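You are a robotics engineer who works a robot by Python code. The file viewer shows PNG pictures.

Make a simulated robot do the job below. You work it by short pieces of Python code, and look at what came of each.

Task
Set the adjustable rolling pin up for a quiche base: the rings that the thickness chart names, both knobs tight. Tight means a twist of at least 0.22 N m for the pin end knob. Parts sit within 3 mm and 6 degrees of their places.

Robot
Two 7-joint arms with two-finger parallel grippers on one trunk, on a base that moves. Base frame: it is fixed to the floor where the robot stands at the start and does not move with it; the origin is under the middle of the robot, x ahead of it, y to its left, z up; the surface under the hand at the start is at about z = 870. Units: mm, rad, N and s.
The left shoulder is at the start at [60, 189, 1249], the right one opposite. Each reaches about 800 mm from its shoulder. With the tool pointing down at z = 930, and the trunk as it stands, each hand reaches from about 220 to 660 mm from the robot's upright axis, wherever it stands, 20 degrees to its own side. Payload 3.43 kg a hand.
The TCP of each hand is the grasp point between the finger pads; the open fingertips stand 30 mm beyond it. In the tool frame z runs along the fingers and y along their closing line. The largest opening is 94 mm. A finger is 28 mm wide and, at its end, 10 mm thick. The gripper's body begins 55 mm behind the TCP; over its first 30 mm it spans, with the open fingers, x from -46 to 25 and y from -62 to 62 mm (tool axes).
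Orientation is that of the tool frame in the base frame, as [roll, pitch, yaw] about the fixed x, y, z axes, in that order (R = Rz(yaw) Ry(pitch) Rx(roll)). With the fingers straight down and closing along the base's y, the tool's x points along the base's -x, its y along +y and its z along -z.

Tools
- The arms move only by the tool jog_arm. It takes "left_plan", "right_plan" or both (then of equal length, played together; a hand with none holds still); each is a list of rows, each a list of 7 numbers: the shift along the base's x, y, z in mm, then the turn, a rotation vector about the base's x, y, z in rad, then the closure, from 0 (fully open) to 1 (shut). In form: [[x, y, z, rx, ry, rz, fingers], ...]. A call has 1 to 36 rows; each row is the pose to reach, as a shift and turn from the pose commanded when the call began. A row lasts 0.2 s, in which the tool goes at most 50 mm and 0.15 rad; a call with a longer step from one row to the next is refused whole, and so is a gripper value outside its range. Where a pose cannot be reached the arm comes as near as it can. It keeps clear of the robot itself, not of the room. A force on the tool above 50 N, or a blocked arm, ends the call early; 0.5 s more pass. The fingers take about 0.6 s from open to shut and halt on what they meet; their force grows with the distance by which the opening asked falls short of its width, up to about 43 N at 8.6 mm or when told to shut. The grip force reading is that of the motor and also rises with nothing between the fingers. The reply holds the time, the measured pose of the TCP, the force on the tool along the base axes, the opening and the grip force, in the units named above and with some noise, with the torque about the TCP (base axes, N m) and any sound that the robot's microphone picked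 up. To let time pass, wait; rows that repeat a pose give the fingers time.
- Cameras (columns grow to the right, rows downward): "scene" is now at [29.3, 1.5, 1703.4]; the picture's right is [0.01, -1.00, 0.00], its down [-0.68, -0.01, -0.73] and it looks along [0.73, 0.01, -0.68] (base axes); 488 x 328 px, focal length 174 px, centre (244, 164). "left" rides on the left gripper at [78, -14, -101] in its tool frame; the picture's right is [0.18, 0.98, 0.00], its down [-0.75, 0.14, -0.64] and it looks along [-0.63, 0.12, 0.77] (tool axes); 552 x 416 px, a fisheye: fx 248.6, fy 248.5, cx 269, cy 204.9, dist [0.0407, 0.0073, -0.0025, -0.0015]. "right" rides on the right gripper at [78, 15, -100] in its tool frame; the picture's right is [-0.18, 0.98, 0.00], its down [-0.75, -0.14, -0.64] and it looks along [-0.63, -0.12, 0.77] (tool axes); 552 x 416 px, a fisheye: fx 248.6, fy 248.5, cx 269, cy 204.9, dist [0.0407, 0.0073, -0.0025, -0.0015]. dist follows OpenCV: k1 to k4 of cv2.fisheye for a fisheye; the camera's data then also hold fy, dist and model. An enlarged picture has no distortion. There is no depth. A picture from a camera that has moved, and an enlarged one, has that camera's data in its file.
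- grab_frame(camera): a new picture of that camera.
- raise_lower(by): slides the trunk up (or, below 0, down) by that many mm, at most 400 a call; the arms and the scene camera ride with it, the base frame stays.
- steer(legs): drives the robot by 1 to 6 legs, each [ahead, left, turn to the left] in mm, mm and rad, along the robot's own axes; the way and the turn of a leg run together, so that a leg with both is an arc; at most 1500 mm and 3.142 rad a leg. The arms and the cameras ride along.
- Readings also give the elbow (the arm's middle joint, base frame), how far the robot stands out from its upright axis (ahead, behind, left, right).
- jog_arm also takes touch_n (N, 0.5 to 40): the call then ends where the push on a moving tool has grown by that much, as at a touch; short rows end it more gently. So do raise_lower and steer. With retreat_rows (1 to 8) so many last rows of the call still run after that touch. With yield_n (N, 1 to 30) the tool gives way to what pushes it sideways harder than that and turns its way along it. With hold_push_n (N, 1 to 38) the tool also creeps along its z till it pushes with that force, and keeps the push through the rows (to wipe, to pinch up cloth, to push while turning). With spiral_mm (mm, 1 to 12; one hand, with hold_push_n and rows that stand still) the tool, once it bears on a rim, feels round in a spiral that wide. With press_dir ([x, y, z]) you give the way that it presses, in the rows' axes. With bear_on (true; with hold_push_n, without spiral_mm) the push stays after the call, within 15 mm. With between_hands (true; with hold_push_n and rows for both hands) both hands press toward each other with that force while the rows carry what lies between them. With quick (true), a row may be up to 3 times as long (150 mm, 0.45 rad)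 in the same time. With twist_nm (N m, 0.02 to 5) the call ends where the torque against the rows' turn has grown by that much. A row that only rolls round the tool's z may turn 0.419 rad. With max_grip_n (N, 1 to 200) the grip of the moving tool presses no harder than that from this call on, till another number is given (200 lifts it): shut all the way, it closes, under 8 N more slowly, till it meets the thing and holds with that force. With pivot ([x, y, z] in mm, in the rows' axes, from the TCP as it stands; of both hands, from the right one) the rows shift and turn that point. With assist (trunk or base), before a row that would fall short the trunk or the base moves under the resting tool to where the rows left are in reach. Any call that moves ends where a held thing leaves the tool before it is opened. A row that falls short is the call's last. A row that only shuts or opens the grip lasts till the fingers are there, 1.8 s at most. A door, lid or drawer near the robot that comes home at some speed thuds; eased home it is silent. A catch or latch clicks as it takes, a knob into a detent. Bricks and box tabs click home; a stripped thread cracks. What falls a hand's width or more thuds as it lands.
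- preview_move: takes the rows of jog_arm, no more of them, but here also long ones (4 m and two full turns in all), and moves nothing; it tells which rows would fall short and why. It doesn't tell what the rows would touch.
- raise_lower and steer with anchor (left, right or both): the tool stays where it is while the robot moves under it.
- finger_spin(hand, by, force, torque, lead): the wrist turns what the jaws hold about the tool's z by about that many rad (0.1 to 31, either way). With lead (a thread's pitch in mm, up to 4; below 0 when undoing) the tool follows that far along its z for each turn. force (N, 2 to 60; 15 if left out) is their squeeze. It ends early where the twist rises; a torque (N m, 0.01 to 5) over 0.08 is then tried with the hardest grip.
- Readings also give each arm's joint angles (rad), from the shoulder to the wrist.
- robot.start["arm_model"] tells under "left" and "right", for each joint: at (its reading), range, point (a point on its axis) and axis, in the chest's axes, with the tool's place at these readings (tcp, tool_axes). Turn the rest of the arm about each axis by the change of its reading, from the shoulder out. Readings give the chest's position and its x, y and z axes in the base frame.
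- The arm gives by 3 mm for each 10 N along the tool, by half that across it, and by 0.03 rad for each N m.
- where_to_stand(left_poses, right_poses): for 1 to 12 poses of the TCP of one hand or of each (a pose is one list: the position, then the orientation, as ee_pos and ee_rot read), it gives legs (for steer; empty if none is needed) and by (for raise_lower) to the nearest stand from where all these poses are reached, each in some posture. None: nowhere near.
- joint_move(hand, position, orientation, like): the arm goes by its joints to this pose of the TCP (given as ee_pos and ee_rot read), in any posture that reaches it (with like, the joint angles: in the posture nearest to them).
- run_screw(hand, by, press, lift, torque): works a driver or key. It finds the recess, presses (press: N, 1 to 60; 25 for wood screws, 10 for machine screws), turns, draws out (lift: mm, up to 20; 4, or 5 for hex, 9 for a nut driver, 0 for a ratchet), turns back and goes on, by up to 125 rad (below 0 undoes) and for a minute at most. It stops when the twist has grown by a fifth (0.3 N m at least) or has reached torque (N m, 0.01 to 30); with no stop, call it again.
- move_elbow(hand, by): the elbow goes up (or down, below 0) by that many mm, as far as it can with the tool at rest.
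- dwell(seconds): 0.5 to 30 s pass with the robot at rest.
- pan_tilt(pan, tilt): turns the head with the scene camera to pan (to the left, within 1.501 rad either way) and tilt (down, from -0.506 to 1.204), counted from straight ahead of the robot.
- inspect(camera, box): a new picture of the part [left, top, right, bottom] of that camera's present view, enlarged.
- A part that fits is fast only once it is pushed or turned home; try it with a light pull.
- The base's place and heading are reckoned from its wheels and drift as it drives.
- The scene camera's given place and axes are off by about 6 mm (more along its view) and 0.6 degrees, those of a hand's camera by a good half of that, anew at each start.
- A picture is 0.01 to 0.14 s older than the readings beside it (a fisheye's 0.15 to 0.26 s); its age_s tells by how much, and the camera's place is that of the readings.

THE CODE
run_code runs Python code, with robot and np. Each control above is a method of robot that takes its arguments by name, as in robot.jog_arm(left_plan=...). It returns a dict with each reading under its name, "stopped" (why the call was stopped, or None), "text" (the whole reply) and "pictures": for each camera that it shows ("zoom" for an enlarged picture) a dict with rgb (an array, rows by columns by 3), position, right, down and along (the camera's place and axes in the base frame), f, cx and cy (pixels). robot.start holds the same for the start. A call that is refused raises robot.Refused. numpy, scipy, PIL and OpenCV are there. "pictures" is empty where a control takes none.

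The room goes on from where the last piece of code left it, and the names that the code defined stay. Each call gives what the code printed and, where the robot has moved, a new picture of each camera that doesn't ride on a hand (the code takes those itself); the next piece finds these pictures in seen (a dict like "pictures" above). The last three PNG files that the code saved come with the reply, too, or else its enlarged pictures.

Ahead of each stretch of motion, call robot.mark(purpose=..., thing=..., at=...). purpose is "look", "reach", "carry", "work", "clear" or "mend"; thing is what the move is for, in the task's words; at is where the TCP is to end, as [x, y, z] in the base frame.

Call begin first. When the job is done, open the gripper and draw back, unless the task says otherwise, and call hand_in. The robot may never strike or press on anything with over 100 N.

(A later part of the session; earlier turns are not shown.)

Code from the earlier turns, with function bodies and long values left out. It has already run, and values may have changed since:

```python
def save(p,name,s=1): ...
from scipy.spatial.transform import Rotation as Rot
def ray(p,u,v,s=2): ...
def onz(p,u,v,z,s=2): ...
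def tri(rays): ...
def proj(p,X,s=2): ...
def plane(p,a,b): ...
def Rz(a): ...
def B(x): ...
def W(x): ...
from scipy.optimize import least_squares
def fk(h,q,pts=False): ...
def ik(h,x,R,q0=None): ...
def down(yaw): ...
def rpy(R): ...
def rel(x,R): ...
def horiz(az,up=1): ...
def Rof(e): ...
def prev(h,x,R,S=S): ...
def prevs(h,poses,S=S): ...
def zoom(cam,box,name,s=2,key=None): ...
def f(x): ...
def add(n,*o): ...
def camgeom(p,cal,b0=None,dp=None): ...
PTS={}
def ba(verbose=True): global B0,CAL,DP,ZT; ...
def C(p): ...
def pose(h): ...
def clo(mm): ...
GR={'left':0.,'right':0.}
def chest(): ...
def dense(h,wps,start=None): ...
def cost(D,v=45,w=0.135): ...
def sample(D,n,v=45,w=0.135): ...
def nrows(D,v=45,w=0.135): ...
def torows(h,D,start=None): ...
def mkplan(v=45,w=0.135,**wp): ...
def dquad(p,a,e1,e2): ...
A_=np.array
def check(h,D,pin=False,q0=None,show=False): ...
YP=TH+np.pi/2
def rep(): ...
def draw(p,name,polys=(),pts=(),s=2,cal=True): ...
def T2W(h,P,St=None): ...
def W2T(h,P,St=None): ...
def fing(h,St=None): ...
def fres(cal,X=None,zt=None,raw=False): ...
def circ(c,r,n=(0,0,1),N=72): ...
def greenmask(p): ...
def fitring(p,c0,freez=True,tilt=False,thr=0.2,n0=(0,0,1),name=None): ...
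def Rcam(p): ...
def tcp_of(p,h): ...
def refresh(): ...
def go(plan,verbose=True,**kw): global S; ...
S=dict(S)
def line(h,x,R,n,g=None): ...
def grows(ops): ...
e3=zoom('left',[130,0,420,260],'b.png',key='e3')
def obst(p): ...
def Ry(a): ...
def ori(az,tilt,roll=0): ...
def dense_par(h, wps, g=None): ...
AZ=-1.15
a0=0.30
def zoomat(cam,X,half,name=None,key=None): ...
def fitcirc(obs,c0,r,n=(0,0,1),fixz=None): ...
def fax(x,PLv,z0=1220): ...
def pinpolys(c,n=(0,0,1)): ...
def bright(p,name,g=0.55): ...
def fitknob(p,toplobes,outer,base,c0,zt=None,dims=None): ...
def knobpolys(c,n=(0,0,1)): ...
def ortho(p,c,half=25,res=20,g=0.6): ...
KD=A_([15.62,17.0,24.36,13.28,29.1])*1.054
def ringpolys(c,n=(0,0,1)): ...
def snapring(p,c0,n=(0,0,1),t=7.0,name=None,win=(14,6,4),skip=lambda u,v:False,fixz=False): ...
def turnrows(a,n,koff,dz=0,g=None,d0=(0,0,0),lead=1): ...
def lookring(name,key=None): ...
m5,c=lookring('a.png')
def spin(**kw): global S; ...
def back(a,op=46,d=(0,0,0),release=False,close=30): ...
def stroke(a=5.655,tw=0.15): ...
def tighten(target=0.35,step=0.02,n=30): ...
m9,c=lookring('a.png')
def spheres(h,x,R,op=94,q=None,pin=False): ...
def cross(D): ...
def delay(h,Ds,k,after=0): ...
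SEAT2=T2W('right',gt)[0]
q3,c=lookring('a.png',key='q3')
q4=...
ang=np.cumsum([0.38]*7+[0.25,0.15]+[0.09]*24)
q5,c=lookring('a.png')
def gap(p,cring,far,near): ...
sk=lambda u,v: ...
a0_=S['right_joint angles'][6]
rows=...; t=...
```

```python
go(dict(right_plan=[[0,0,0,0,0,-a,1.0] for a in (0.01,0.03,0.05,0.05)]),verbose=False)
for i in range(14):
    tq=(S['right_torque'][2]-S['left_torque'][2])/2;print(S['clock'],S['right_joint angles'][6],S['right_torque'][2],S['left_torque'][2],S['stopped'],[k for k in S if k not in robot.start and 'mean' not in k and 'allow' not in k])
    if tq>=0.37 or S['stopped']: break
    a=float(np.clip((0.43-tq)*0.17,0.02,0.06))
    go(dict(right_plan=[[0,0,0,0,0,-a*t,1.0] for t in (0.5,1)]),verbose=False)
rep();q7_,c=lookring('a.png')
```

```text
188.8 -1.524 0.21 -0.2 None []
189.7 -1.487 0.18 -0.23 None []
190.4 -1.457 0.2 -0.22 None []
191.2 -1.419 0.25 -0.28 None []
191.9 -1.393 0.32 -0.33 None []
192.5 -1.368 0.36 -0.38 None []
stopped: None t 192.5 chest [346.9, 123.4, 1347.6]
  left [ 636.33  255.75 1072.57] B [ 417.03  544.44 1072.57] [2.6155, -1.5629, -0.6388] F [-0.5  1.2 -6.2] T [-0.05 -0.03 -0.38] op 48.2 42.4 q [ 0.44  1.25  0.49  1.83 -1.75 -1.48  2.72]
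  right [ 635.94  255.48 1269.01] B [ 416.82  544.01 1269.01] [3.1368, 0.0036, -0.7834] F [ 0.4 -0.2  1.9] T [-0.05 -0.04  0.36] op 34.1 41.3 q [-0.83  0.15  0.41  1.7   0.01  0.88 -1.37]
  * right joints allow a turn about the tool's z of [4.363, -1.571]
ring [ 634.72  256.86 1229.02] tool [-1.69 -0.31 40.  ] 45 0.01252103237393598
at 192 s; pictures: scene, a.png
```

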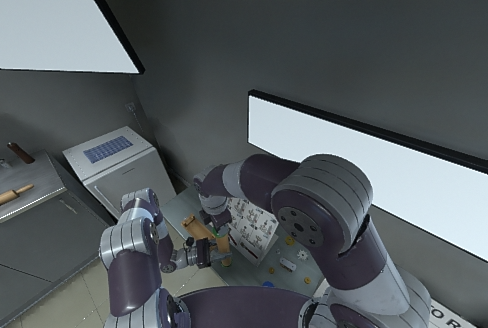

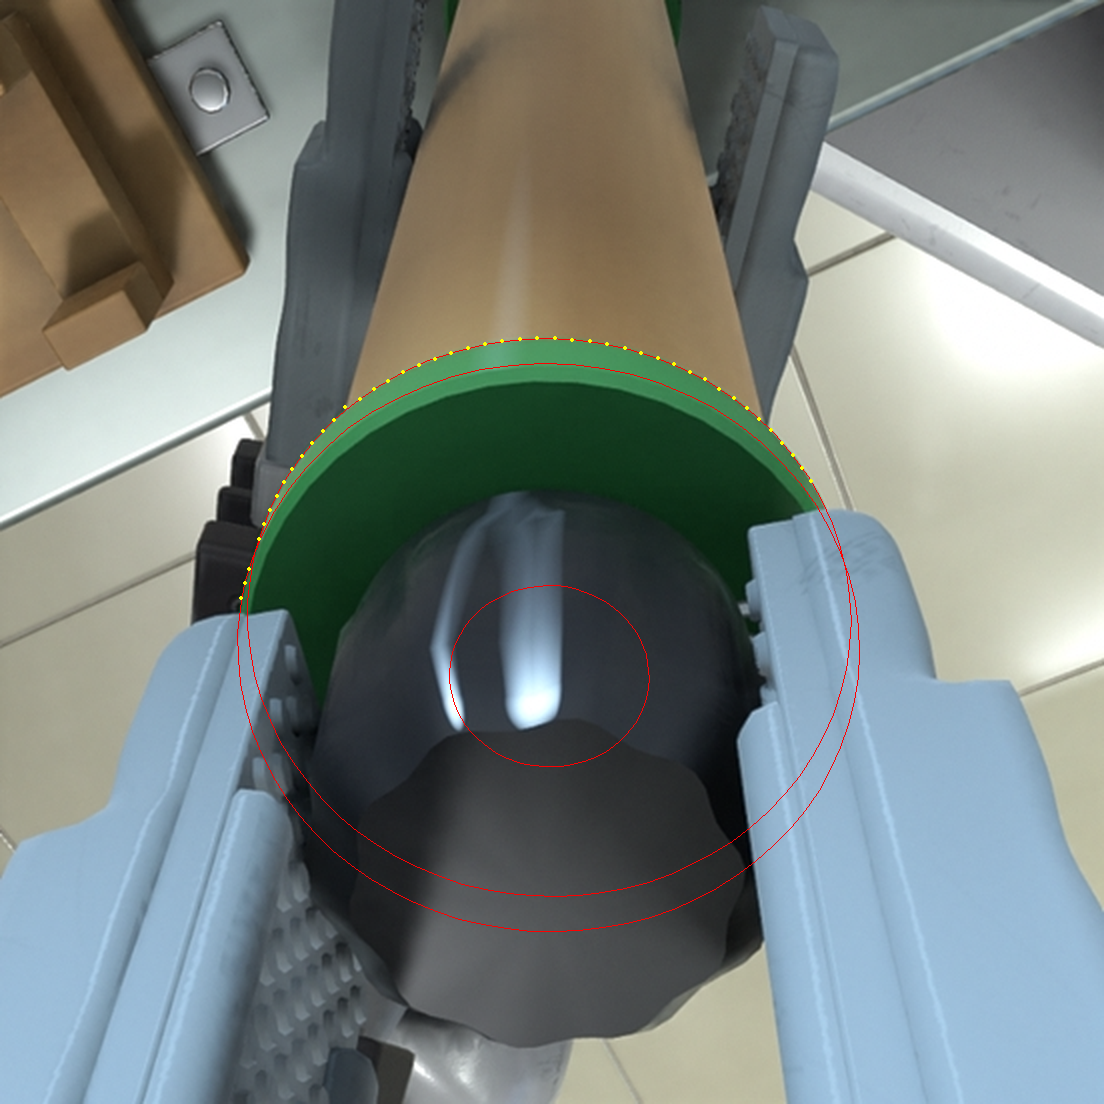

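```python
BOTH=True
ya=S['right_ee_rot'][2]+np.pi
DR=dense_par('right',[[0,0,0,ya,0,0],[417.5,543,1303,ya,0,0],[470,490,1305,ya-0.25,0,0],[530,420,1298,1.3,0,0],[560,380,1275,0.3,0,0]],g=clo(80))
plan,D=mkplan(v=35,w=0.14,right=DR);check('right',D['right']);print(A_([B(p) for p in D['right'][0][:5]]))
rows=plan['right_plan']
for r_ in rows[4:]: r_[6]=0.
plan={'right_plan':grows([60,80,80])+rows}
t=robot.preview_move(**plan)['text'];assert t.startswith('every'),t
robot.mark(purpose='clear',thing='second pin end knob',at=[float(v) for v in W([560,380,1275])])
go(plan)
r1=zoomat('right',SEAT2+[-2,1,8],36,key='r1');bright(r1,'a.png',0.75)
DL=dense_par('left',[[0,0,0,AZ,np.pi/2,-np.pi],[410,600,1095,-1.0,1.3,-2.7],[400,700,1090,-0.4,0.92,-1.7],[410,743,1065,a0,0.68,-0.85],[424,758,1022,a0,0.35,-0.76],[432.3,768.4,968,a0,0,a0-YP],[432.3,768.4,950,a0,0,a0-YP]])
plan,D=mkplan(v=32,w=0.12,left=DL);check('left',D['left'],pin=True,show=True)
print([round(float(min(p[2]-abs(q.as_matrix()[2,0])*175-22,p[2]-abs(q.as_matrix()[2,0])*190))) for p,q in zip(*D['left'][:2])])
print(robot.preview_move(**plan)['text'])
r2=zoom('left',[130,0,420,260],'b.png')
```

```text
right 18 rows {'card1': (138, 'finger', 14), 'card2': (227, 'finger', 17), 'wall': (240, 'body', 16)} q end [-0.21  0.09 -0.05  2.39  0.    0.71  0.08]
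[[ 416.9   543.9  1282.72]
 [ 422.4   537.98 1303.79]
 [ 446.69  513.82 1304.71]
 [ 469.82  490.19 1305.  ]
 [ 484.93  473.32 1304.71]]
stopped: None t 197.8 chest [346.1, 123.0, 1346.9]
  left [ 638.72  255.99 1074.62] B [ 418.95  545.87 1074.62] [2.9238, -1.5563, -0.9362] F [ 0.   0.6 -5. ] T [0.02 0.01 0.01] op 48.1 42.5 q [ 0.44  1.25  0.5   1.83 -1.74 -1.48  2.72]
  right [ 676.     40.28 1274.79] B [ 561.    379.31 1274.79] [-3.1403, 0.0022, -2.8496] F [-0.2 -0.4  0. ] T [0.02 0.   0.  ] op 94.0 0.2 q [-0.21 -0.21  0.48  2.09  0.    0.78  0.08]
  * right joints allow a turn about the tool's z of [2.793, -2.967]
0 [ 418.06  550.79 1077.02] [ 0.44  1.21  0.5   1.85 -1.72 -1.46  2.7 ] 0.0
1 [ 416.29  560.64 1081.93] [ 0.47  1.15  0.5   1.88 -1.71 -1.41  2.63] 0.0
2 [ 414.13  572.93 1087.78] [ 0.5   1.08  0.51  1.93 -1.68 -1.36  2.55] 0.0
3 [ 412.11  585.19 1092.47] [ 0.52  1.02  0.51  1.96 -1.65 -1.31  2.47] 0.0
4 [ 410.34  597.38 1094.91] [ 0.54  0.96  0.52  1.99 -1.61 -1.27  2.38] 0.0
5 [ 408.79  609.62 1094.95] [ 0.55  0.92  0.53  2.   -1.57 -1.23  2.28] 0.0
6 [ 407.22  622.23 1094.76] [ 0.56  0.88  0.55  2.02 -1.52 -1.2   2.18] 0.0
7 [ 405.65  635.09 1094.42] [ 0.57  0.83  0.56  2.03 -1.46 -1.17  2.08] 0.0
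8 [ 404.14  648.03 1093.94] [ 0.58  0.79  0.58  2.04 -1.39 -1.14  1.97] 0.0
9 [ 402.74  660.83 1093.31] [ 0.58  0.75  0.6   2.04 -1.31 -1.12  1.86] 0.0
10 [ 401.53  673.25 1092.54] [ 0.57  0.71  0.62  2.05 -1.21 -1.09  1.75] 0.0
11 [ 400.6   684.97 1091.62] [ 0.55  0.67  0.65  2.06 -1.11 -1.07  1.64] 0.0
12 [ 400.07  695.59 1090.55] [ 0.52  0.63  0.67  2.06 -0.99 -1.05  1.52] 0.0
13 [ 400.08  704.53 1089.29] [ 0.48  0.6   0.7   2.07 -0.86 -1.03  1.41] 0.0
14 [ 400.58  711.75 1087.57] [ 0.42  0.56  0.73  2.07 -0.7  -1.03  1.29] 0.0
15 [ 401.52  717.97 1085.25] [ 0.35  0.54  0.76  2.08 -0.51 -1.04  1.18] 0.0
16 [ 402.94  723.89 1082.01] [ 0.27  0.53  0.77  2.07 -0.32 -1.03  1.09] 0.0
17 [ 405.05  730.38 1077.18] [ 0.18  0.53  0.76  2.06 -0.14 -0.99  1.  ] 0.0
18 [ 408.28  738.7  1069.41] [ 0.13  0.55  0.72  2.03 -0.01 -0.88  0.89] 0.0
19 [ 412.52  746.79 1058.36] [ 0.14  0.59  0.66  1.98  0.   -0.71  0.82] 0.0
20 [ 417.68  751.92 1043.89] [ 0.13  0.64  0.6   1.91  0.   -0.53  0.78] 0.0
21 [ 422.42  756.32 1028.43] [ 0.13  0.71  0.54  1.83  0.01 -0.34  0.76] 0.0
22 [ 425.96  760.36 1013.78] [ 0.13  0.78  0.48  1.75  0.01 -0.15  0.75] 0.0
23 [ 428.78  763.89 1002.28] [ 0.13  0.86  0.43  1.65 -0.02  0.04  0.76] 0.0
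24 [431.36 767.19 986.84] [ 0.13  0.96  0.37  1.54 -0.    0.23  0.74] 0.0
25 [432.3  768.4  962.56] [ 0.14  1.06  0.35  1.45 -0.    0.29  0.73] 0.0
26 [432.3 768.4 950. ] [ 0.14  1.1   0.35  1.42 -0.    0.28  0.73] 0.0
left 27 rows {'card1': (50, 'finger', 26), 'card2': (378, 'pin', 0), 'wall': (391, 'fore', 26), 'table': (13, 'pin', 0), 'chest': (133, 'pin', 6)} q end [ 0.14  1.1   0.35  1.42 -0.    0.28  0.73]
[880, 887, 897, 908, 919, 929, 942, 956, 971, 988, 1005, 1024, 1042, 1060, 1053, 1033, 1012, 993, 975, 966, 961, 957, 956, 959, 959, 941, 928]
every row is in reach
at 198 s; pictures: scene, a.png, b.png
```

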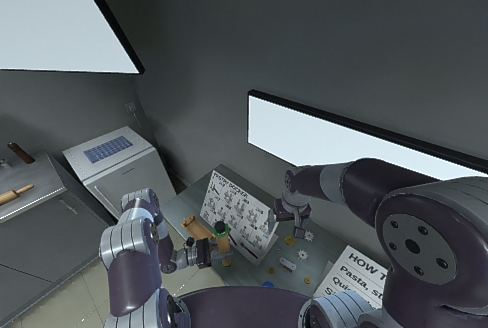

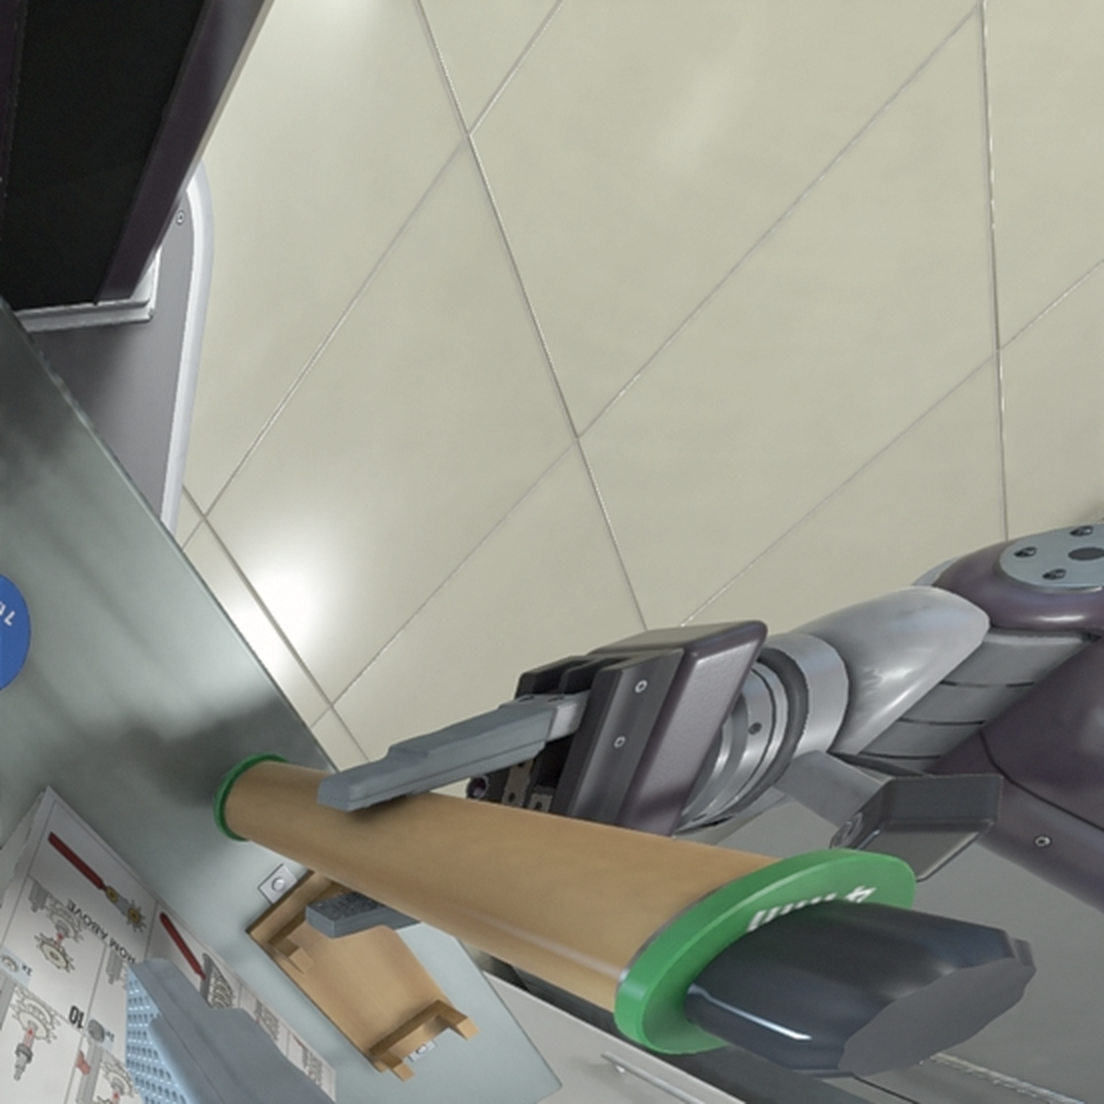

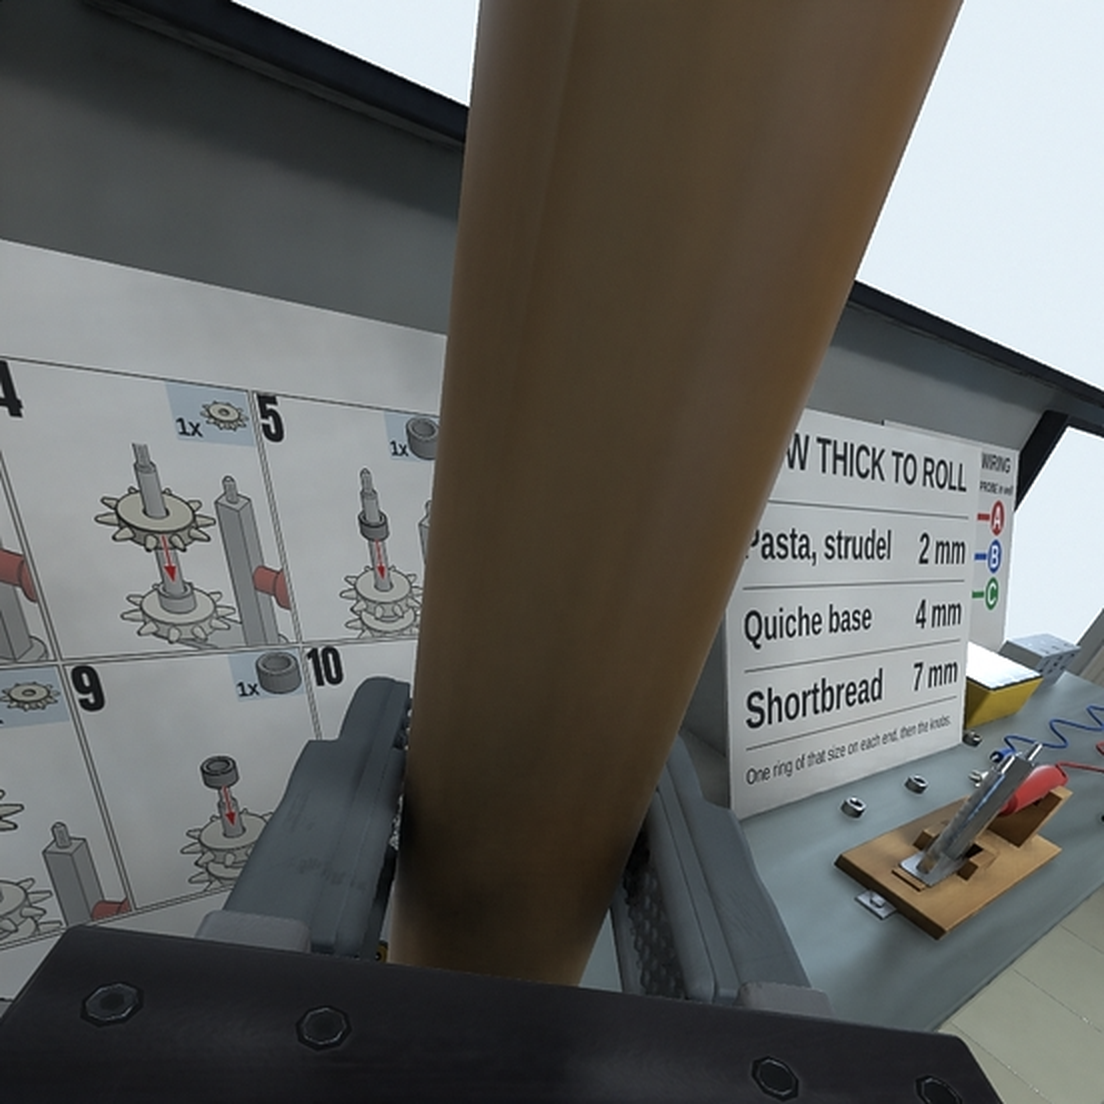

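```python
def cradle_clear(D):
    out=[]
    for p,q in zip(*D[:2]):
        out.append(round(min(np.linalg.norm(np.maximum(np.abs(B(c)-[432,768,895])-[40,122,25],0))-r for n,c,r in spheres('left',p,q.as_matrix(),48,None,True) if n=='pin')))
    return out
DL=dense_par('left',[[0,0,0,AZ,np.pi/2,-np.pi],[415,556,1125,AZ+0.02,1.53,-3.1],[408,610,1140,-1.0,1.3,-2.7],[400,700,1120,-0.4,0.92,-1.7],[410,743,1082,a0,0.68,-0.85],[424,758,1030,a0,0.35,-0.76],[432.3,768.4,968,a0,0,a0-YP],[432.3,768.4,948,a0,0,a0-YP]])
plan,D=mkplan(v=32,w=0.12,left=DL);check('left',D['left'],pin=True);cc=cradle_clear(D['left']);print(cc)
t=robot.preview_move(**plan)['text'];assert t.startswith('every'),t
assert min(cc[:-2])>20
robot.mark(purpose='carry',thing='rolling pin',at=[float(v) for v in W([432,768.4,920])])
go(plan)
s1=zoom('left',[130,0,420,260],'a.png',key='s1')
s2=zoomat('scene',W([432,768,935]),48,'b.png',key='s2')
s3=zoomat('right',W([432,740,935]),70,'c.png',key='s3')
```

```text
left 28 rows {'card1': (49, 'finger', 27), 'card2': (371, 'pin', 0), 'wall': (391, 'fore', 27), 'table': (23, 'pin', 0), 'chest': (137, 'pin', 8)} q end [ 0.14  1.1   0.36  1.41 -0.    0.28  0.73]
[71, 70, 50, 34, 37, 46, 57, 68, 81, 94, 109, 125, 139, 153, 167, 167, 152, 130, 107, 85, 72, 63, 56, 51, 50, 41, 19, 6]
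stopped: None t 203.9 chest [347.6, 122.7, 1346.6]
  left [762.43 438.39 946.84] B [432.39 765.85 946.84] [3.1355, -0.0058, -2.1063] F [-0.1  0.2 -4.7] T [-0.02  0.01  0.03] op 48.6 42.5 q [ 0.13  1.07  0.4   1.4  -0.    0.28  0.74]
  right [ 675.71   40.45 1275.31] B [ 560.67  379.3  1275.31] [-3.1406, 0.0025, -2.8492] F [ 0.  -0.1  0.3] T [-0.03 -0.01  0.01] op 94.0 0.0 q [-0.21 -0.21  0.47  2.1   0.    0.78  0.09]
  * left joints allow a turn about the tool's z of [3.665, -2.269]
at 204 s; pictures: scene, a.png, b.png, c.png
```

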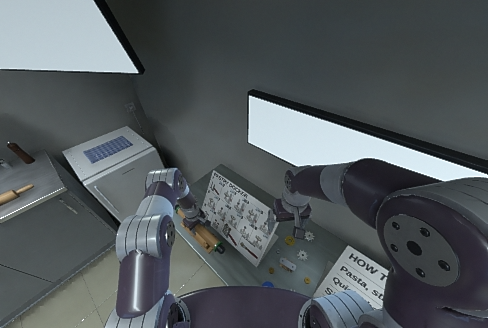

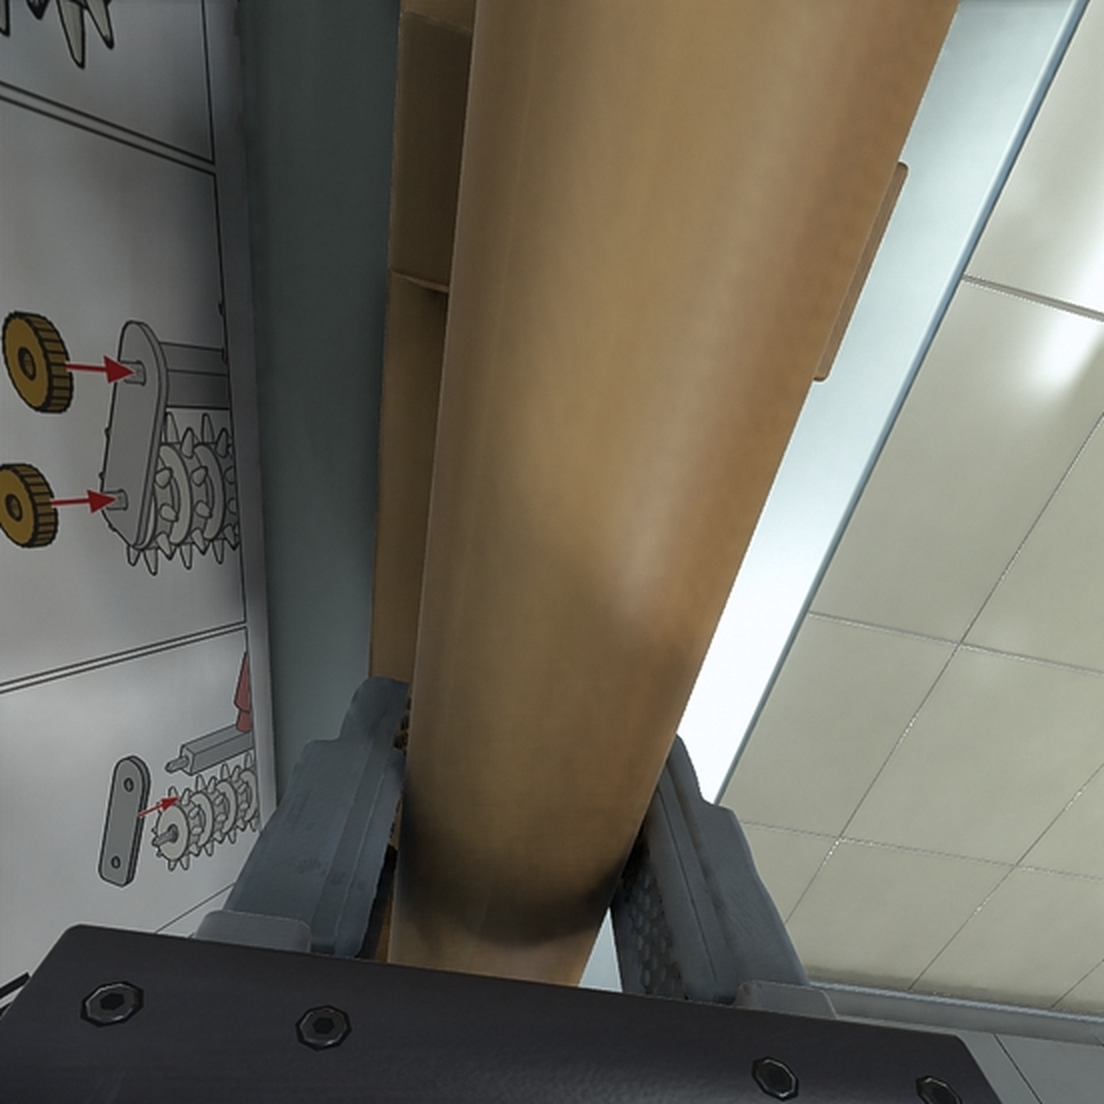

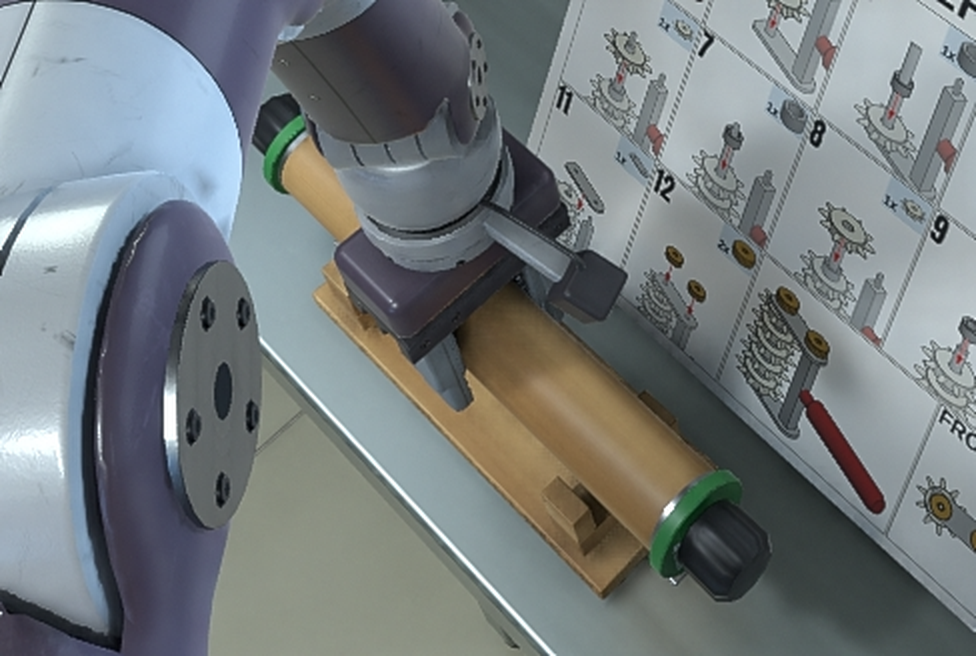

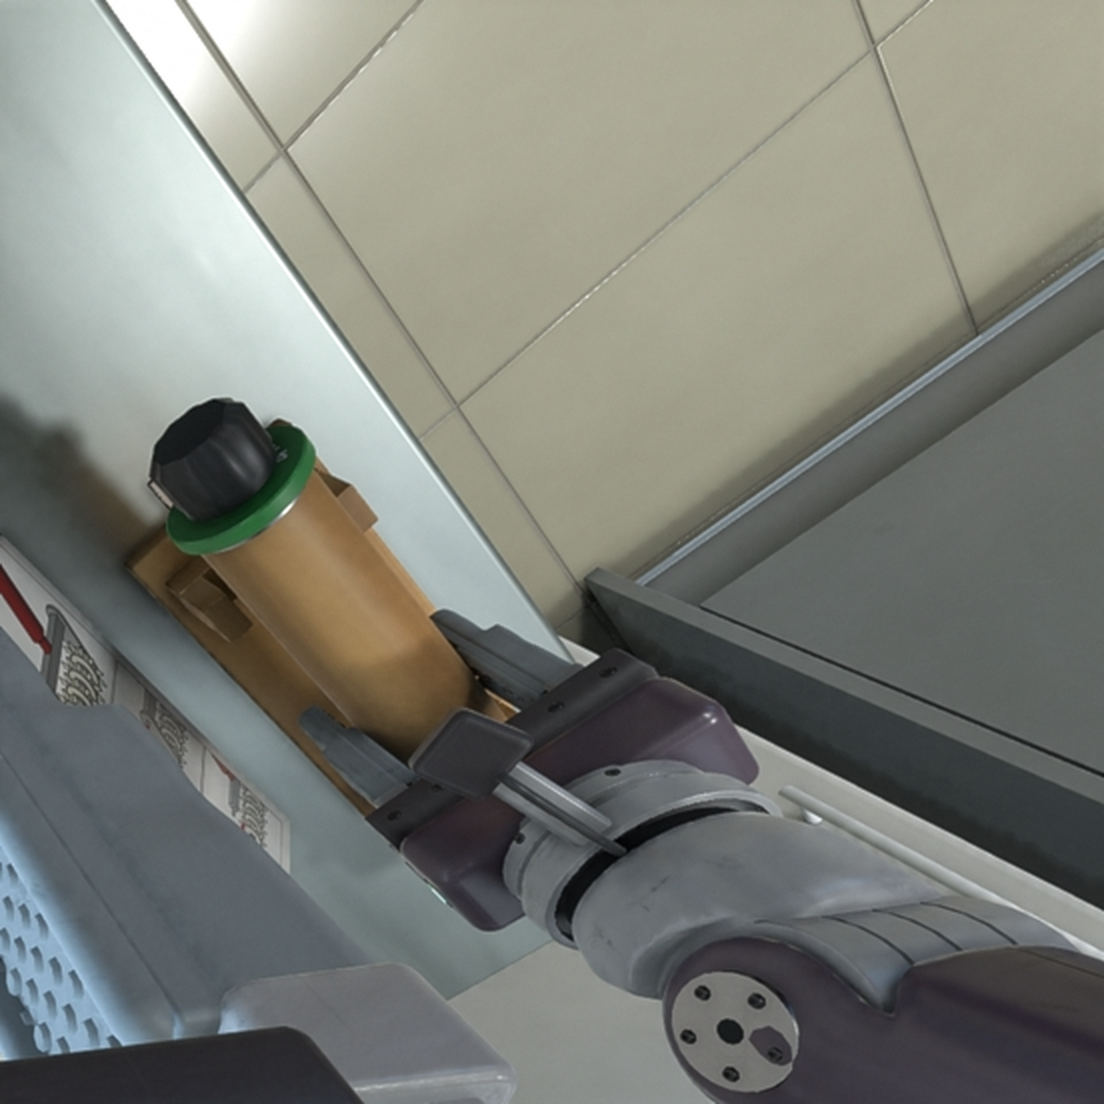

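```python
def posts(p,pts): return A_([W2T('left',onz(C(p),u,v,918.5),p['S']) for u,v in pts])
P0=posts(e3,[(1035,104),(908,387),(356,240)]);P1=posts(s1,[(908,166),(826,381),(391,270)]);print(P0,P1)
xl,Rl=pose('left')
mid=T2W('left',P1[1:].mean(0))[0];print('cradle centre u',B(mid),'hand',B(xl))
tg=W([B(mid)[0]+0.3,B(mid)[1]+P0[1:,0].mean(),938]);print(B(tg))
assert np.linalg.norm((tg-xl)[:2])<5
Rt=Rot.from_rotvec(0.6*Rot.from_matrix(down(YP+0.003)@Rl.T).as_rotvec()).as_matrix()@Rl
rows=line('left',tg,Rt,2)
for dz in (5,5,4,2,1.5,1.5,1.5,1.5,1.5): rows.append([float(v) for v in A_(rows[-1])+[0,0,-dz,0,0,0,0]])
go(dict(left_plan=rows),touch_n=4.5)
s4=zoom('left',[130,0,420,260],'a.png',key='s4')
```

```text
[[101.69  35.05   2.18]
 [ 78.08  35.36   2.08]
 [ 78.55 -32.17   1.71]] [[100.61  35.08  29.14]
 [ 77.02  35.39  29.  ]
 [ 77.14 -32.23  28.59]]
cradle centre u [430.59 688.6  918.5 ] hand [432.39 765.85 946.84]
[430.89 766.92 938.  ]
stopped: stopped in row 9 (left hand): the force on the tool changed by as much as was asked; the commanded pose now lies on the row's line, as far along as the tool got t 206.1 chest [347.7, 122.6, 1346.6]
  left [763.59 441.64 921.82] B [431.73 769.24 921.82] [3.137, 0.0045, -2.105] F [ 0.6 -0.9 -4.1] T [0.02 0.04 0.  ] op 48.6 41.7 q [ 0.14  1.15  0.4   1.34 -0.02  0.26  0.76]
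  right [ 675.98   40.45 1275.18] B [ 560.9   379.44 1275.18] [-3.1407, 0.0022, -2.8492] F [0.4 0.  0.4] T [ 0.   -0.03  0.  ] op 94.0 0.0 q [-0.21 -0.21  0.47  2.1   0.    0.78  0.09]
  * left joints allow a turn about the tool's z of [3.665, -2.269]
  * stopped in row 9 (left hand) the force on the tool changed by as much as was asked; the commanded pose now lies on the row's line, as far along as the tool got
at 206 s; pictures: scene, a.png
```

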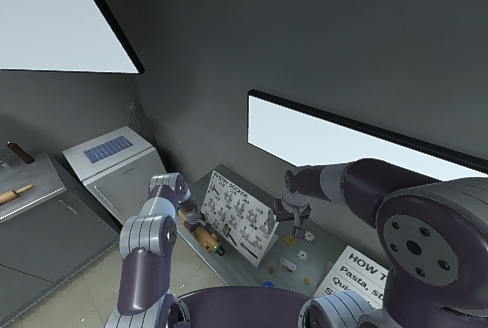

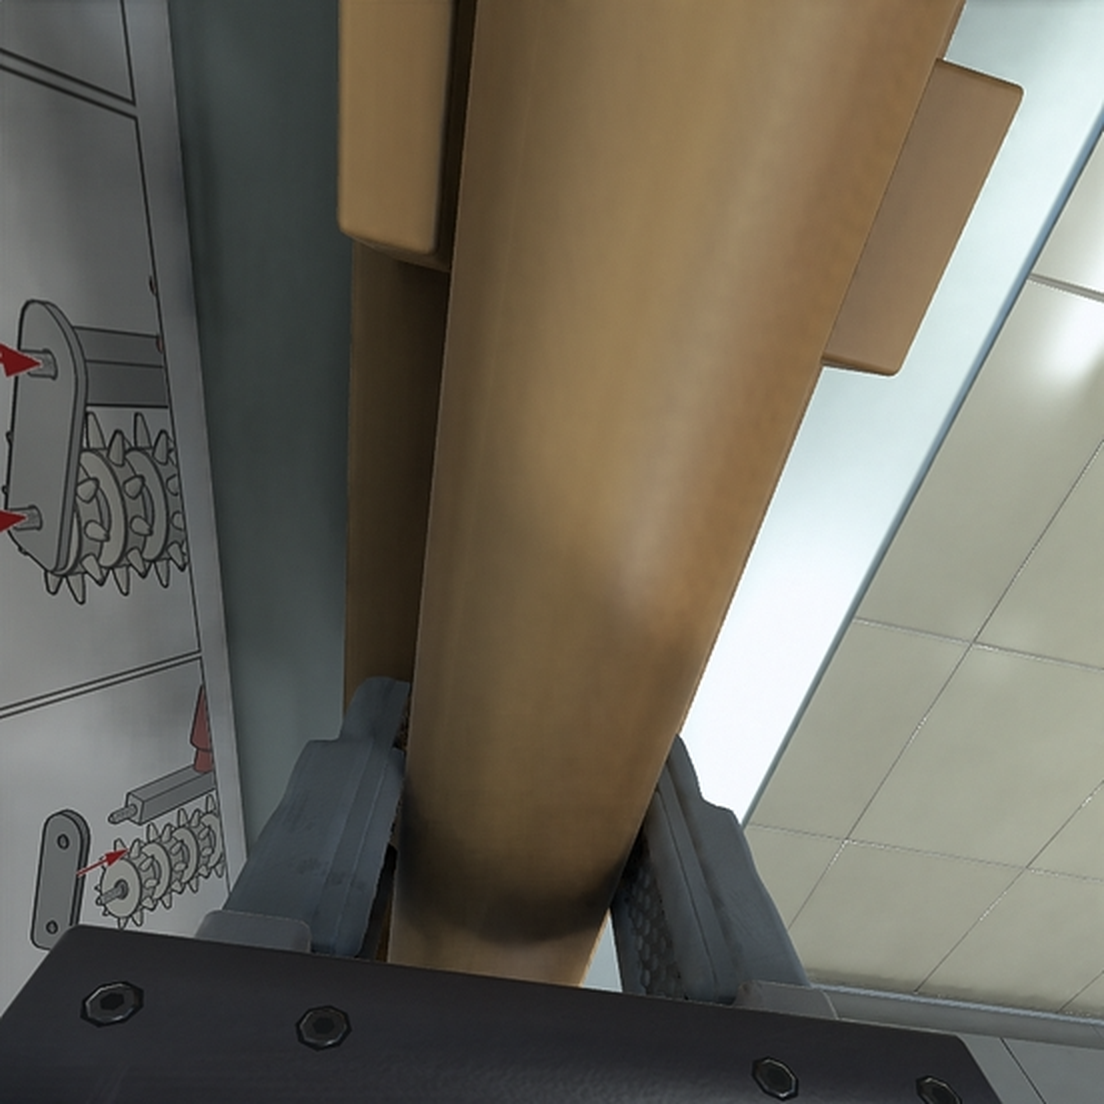

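```python
go(dict(left_plan=[[0,0,-1.0,0,0,0,1.0],[0,0,-1.8,0,0,0,1.0]]))
robot.mark(purpose='clear',thing='rolling pin',at=[float(v) for v in W([420,790,1160])])
DL=dense_par('left',[[0,0,0,YP,0,0],[431.5,769,985,YP,0,0],[420,790,1160,0.17,0,0]],g=clo(76))
plan,D=mkplan(v=40,left=DL);check('left',D['left'])
rows=plan['left_plan']
for r_ in rows[3:]: r_[6]=0.
plan={'left_plan':grows([50,60,76,76])+rows}
t=robot.preview_move(**plan)['text'];assert t.startswith('every'),t
go(plan)
t1=zoomat('scene',W([432,768,920]),48,'a.png')
t2=zoomat('left',W([432,610,920]),32);bright(t2,'b.png',0.7)
t3=zoomat('left',W([432,926,920]),32);bright(t3,'c.png',0.7)
```

```text
stopped: None t 206.6 chest [346.7, 121.3, 1347.8]
  left [762.96 441.47 921.41] B [431.28 768.77 921.41] [-3.1413, 0.0028, -2.1041] F [ 3.4 -3.1 -2.4] T [ 0.18 -0.07 -0.03] op 48.6 41.8 q [0.14 1.15 0.4  1.34 0.   0.25 0.73]
  right [ 675.98   39.99 1275.19] B [ 561.14  379.04 1275.19] [-3.1412, 0.0023, -2.8493] F [-0.2 -0.8  0.2] T [ 0.02 -0.05  0.01] op 94.0 0.0 q [-0.21 -0.21  0.48  2.1   0.    0.78  0.09]
  * left joints allow a turn about the tool's z of [3.665, -2.269]
left 11 rows {'card1': (33, 'finger', 0), 'card2': (501, 'cam', 0), 'wall': (369, 'body', 4)} q end [ 0.2   0.58  0.26  1.65  0.    0.64 -0.19]
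stopped: None t 210.7 chest [345.5, 122.1, 1348.3]
  left [ 762.27  467.01 1158.87] B [ 417.66  790.4  1158.87] [3.1406, -0.0057, -2.9773] F [-0.9 -0.1 -0.1] T [ 0.    0.02 -0.02] op 94.1 0.2 q [ 0.19  0.56  0.29  1.65 -0.    0.65 -0.19]
  right [ 675.7    40.36 1275.3 ] B [ 560.71  379.22 1275.3 ] [-3.1408, 0.0024, -2.8492] F [-0.8  0.3 -0.2] T [-0.02 -0.01  0.  ] op 94.0 0.1 q [-0.21 -0.21  0.47  2.09  0.    0.78  0.09]
  * left joints allow a turn about the tool's z of [2.793, -3.142]
at 211 s; pictures: scene, a.png, b.png, c.png
```

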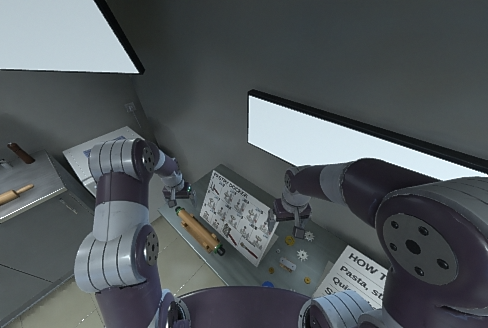

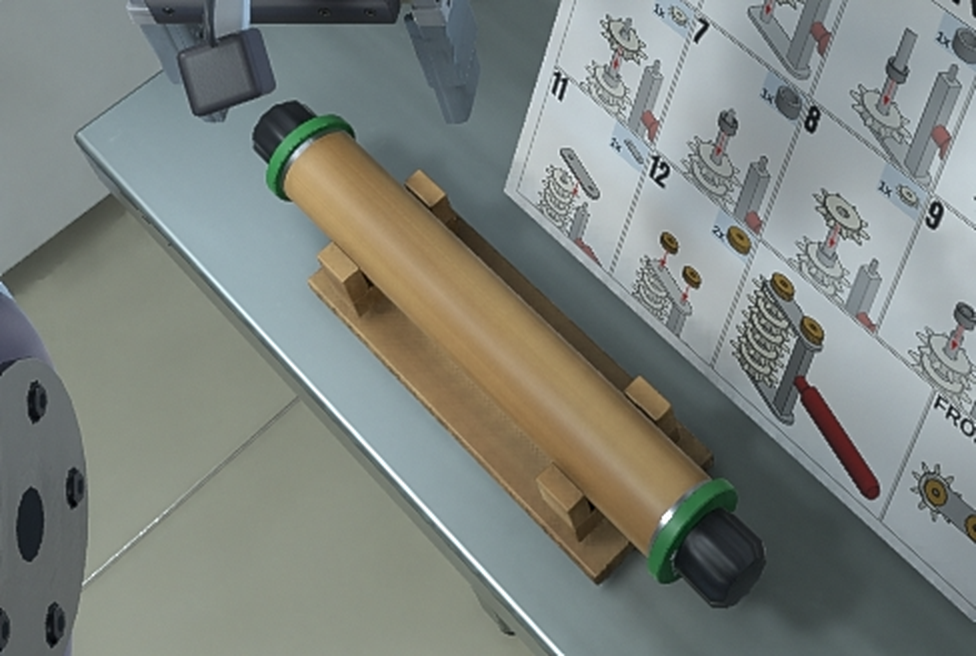

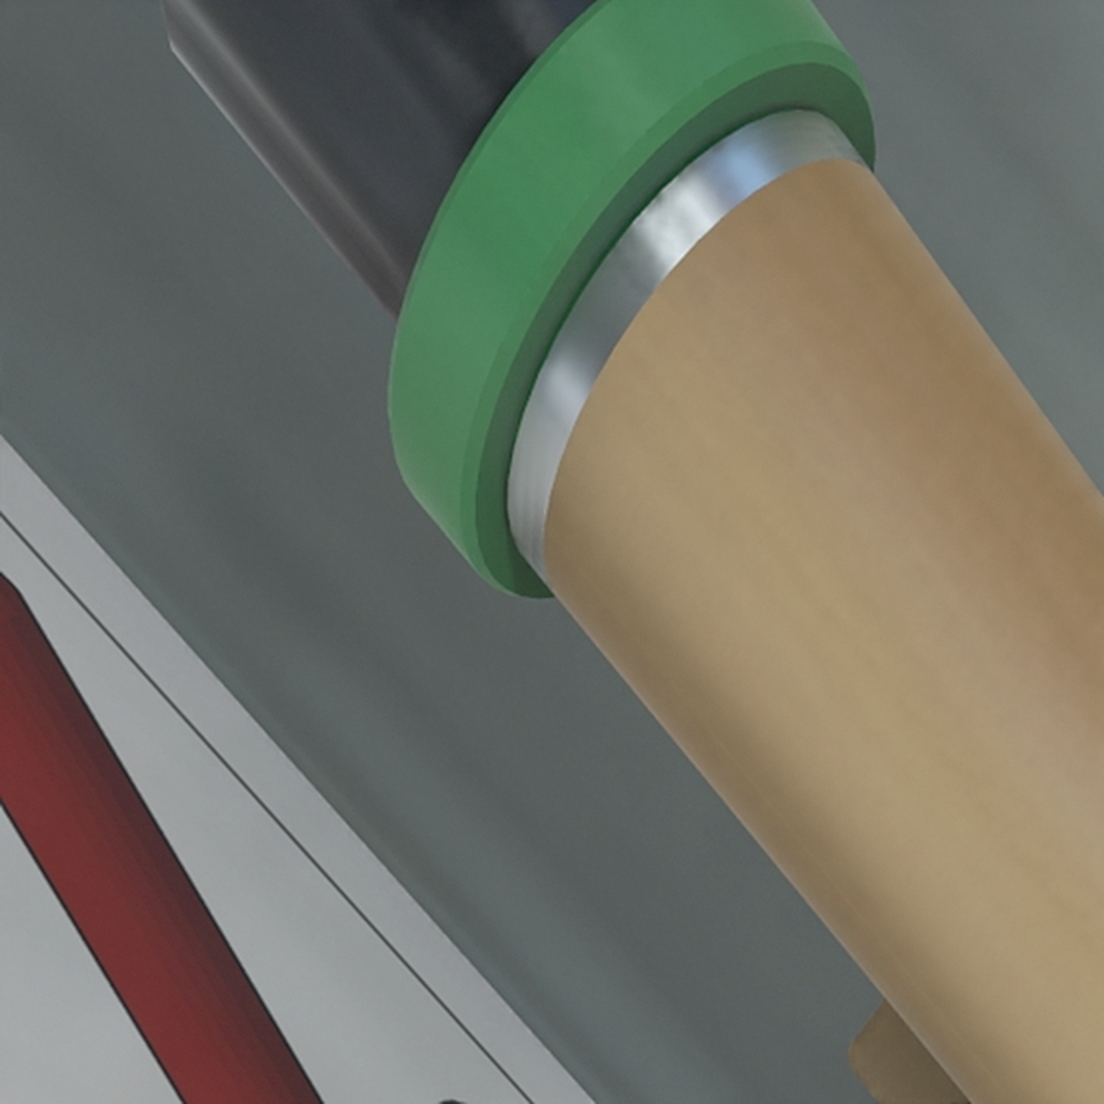

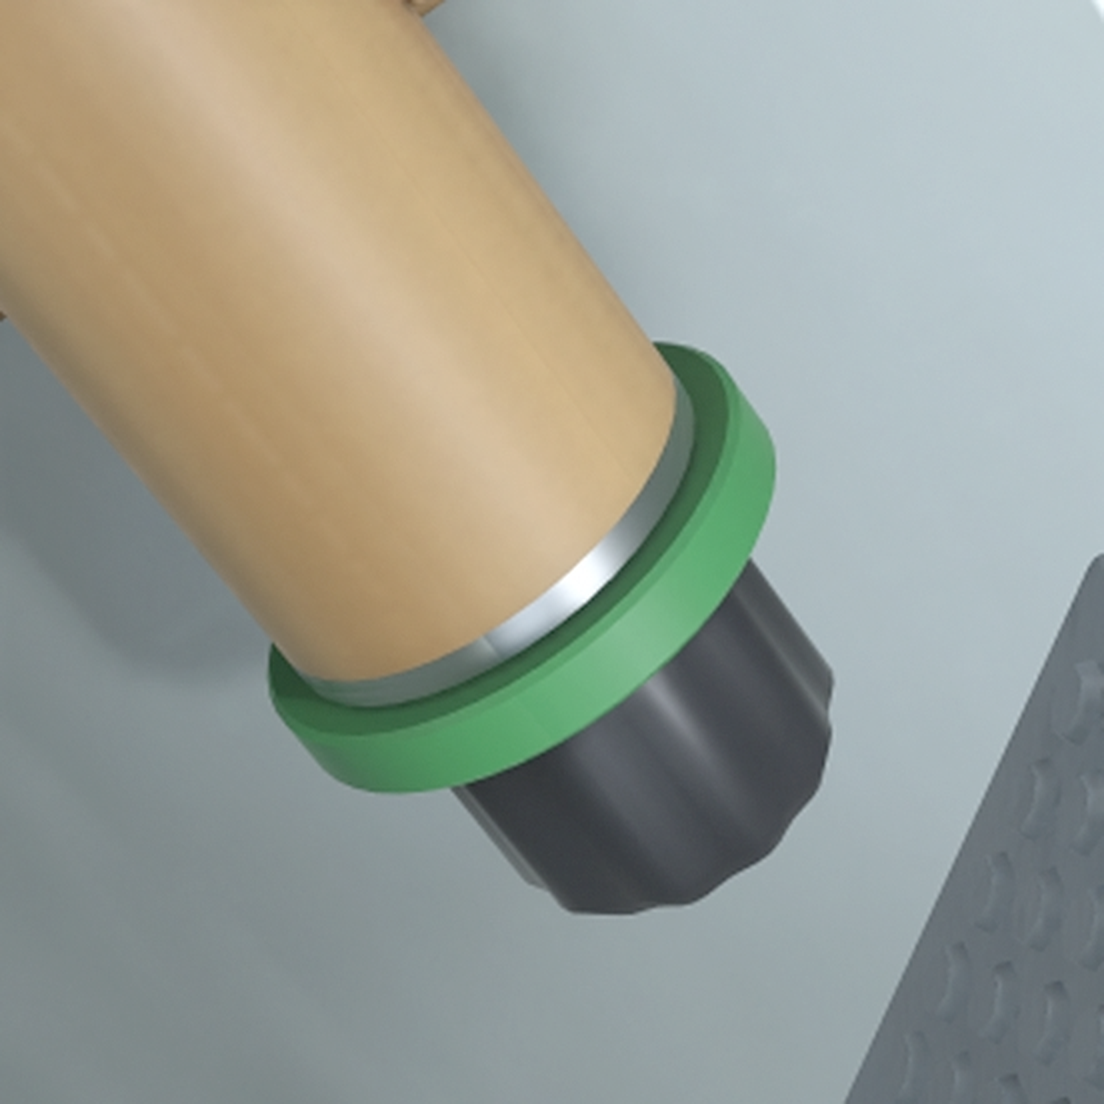

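```python
ax=W([0,1,0]);c0=W([431.6,767.5,919.9])
pp=[circ(c0+s*h*ax,r,ax) for s in(1,-1) for h,r in((149.5,26),(156,26),(156.5+KD[2],18),(156.5+KD[4],14))]
marks=[A_([PTS[n] for n in PTS if n not in('g1','g2','studtip')])]
u1=zoomat('left',c0,110);draw(u1,'a.png',pp,marks)
u2=zoomat('right',c0-30*ax,65);draw(u2,'b.png',pp,marks)
u3=zoom('scene',[200,190,370,304],None);draw(u3,'c.png',[],marks)
```

```text
at 211 s; pictures: a.png, b.png, c.png
```

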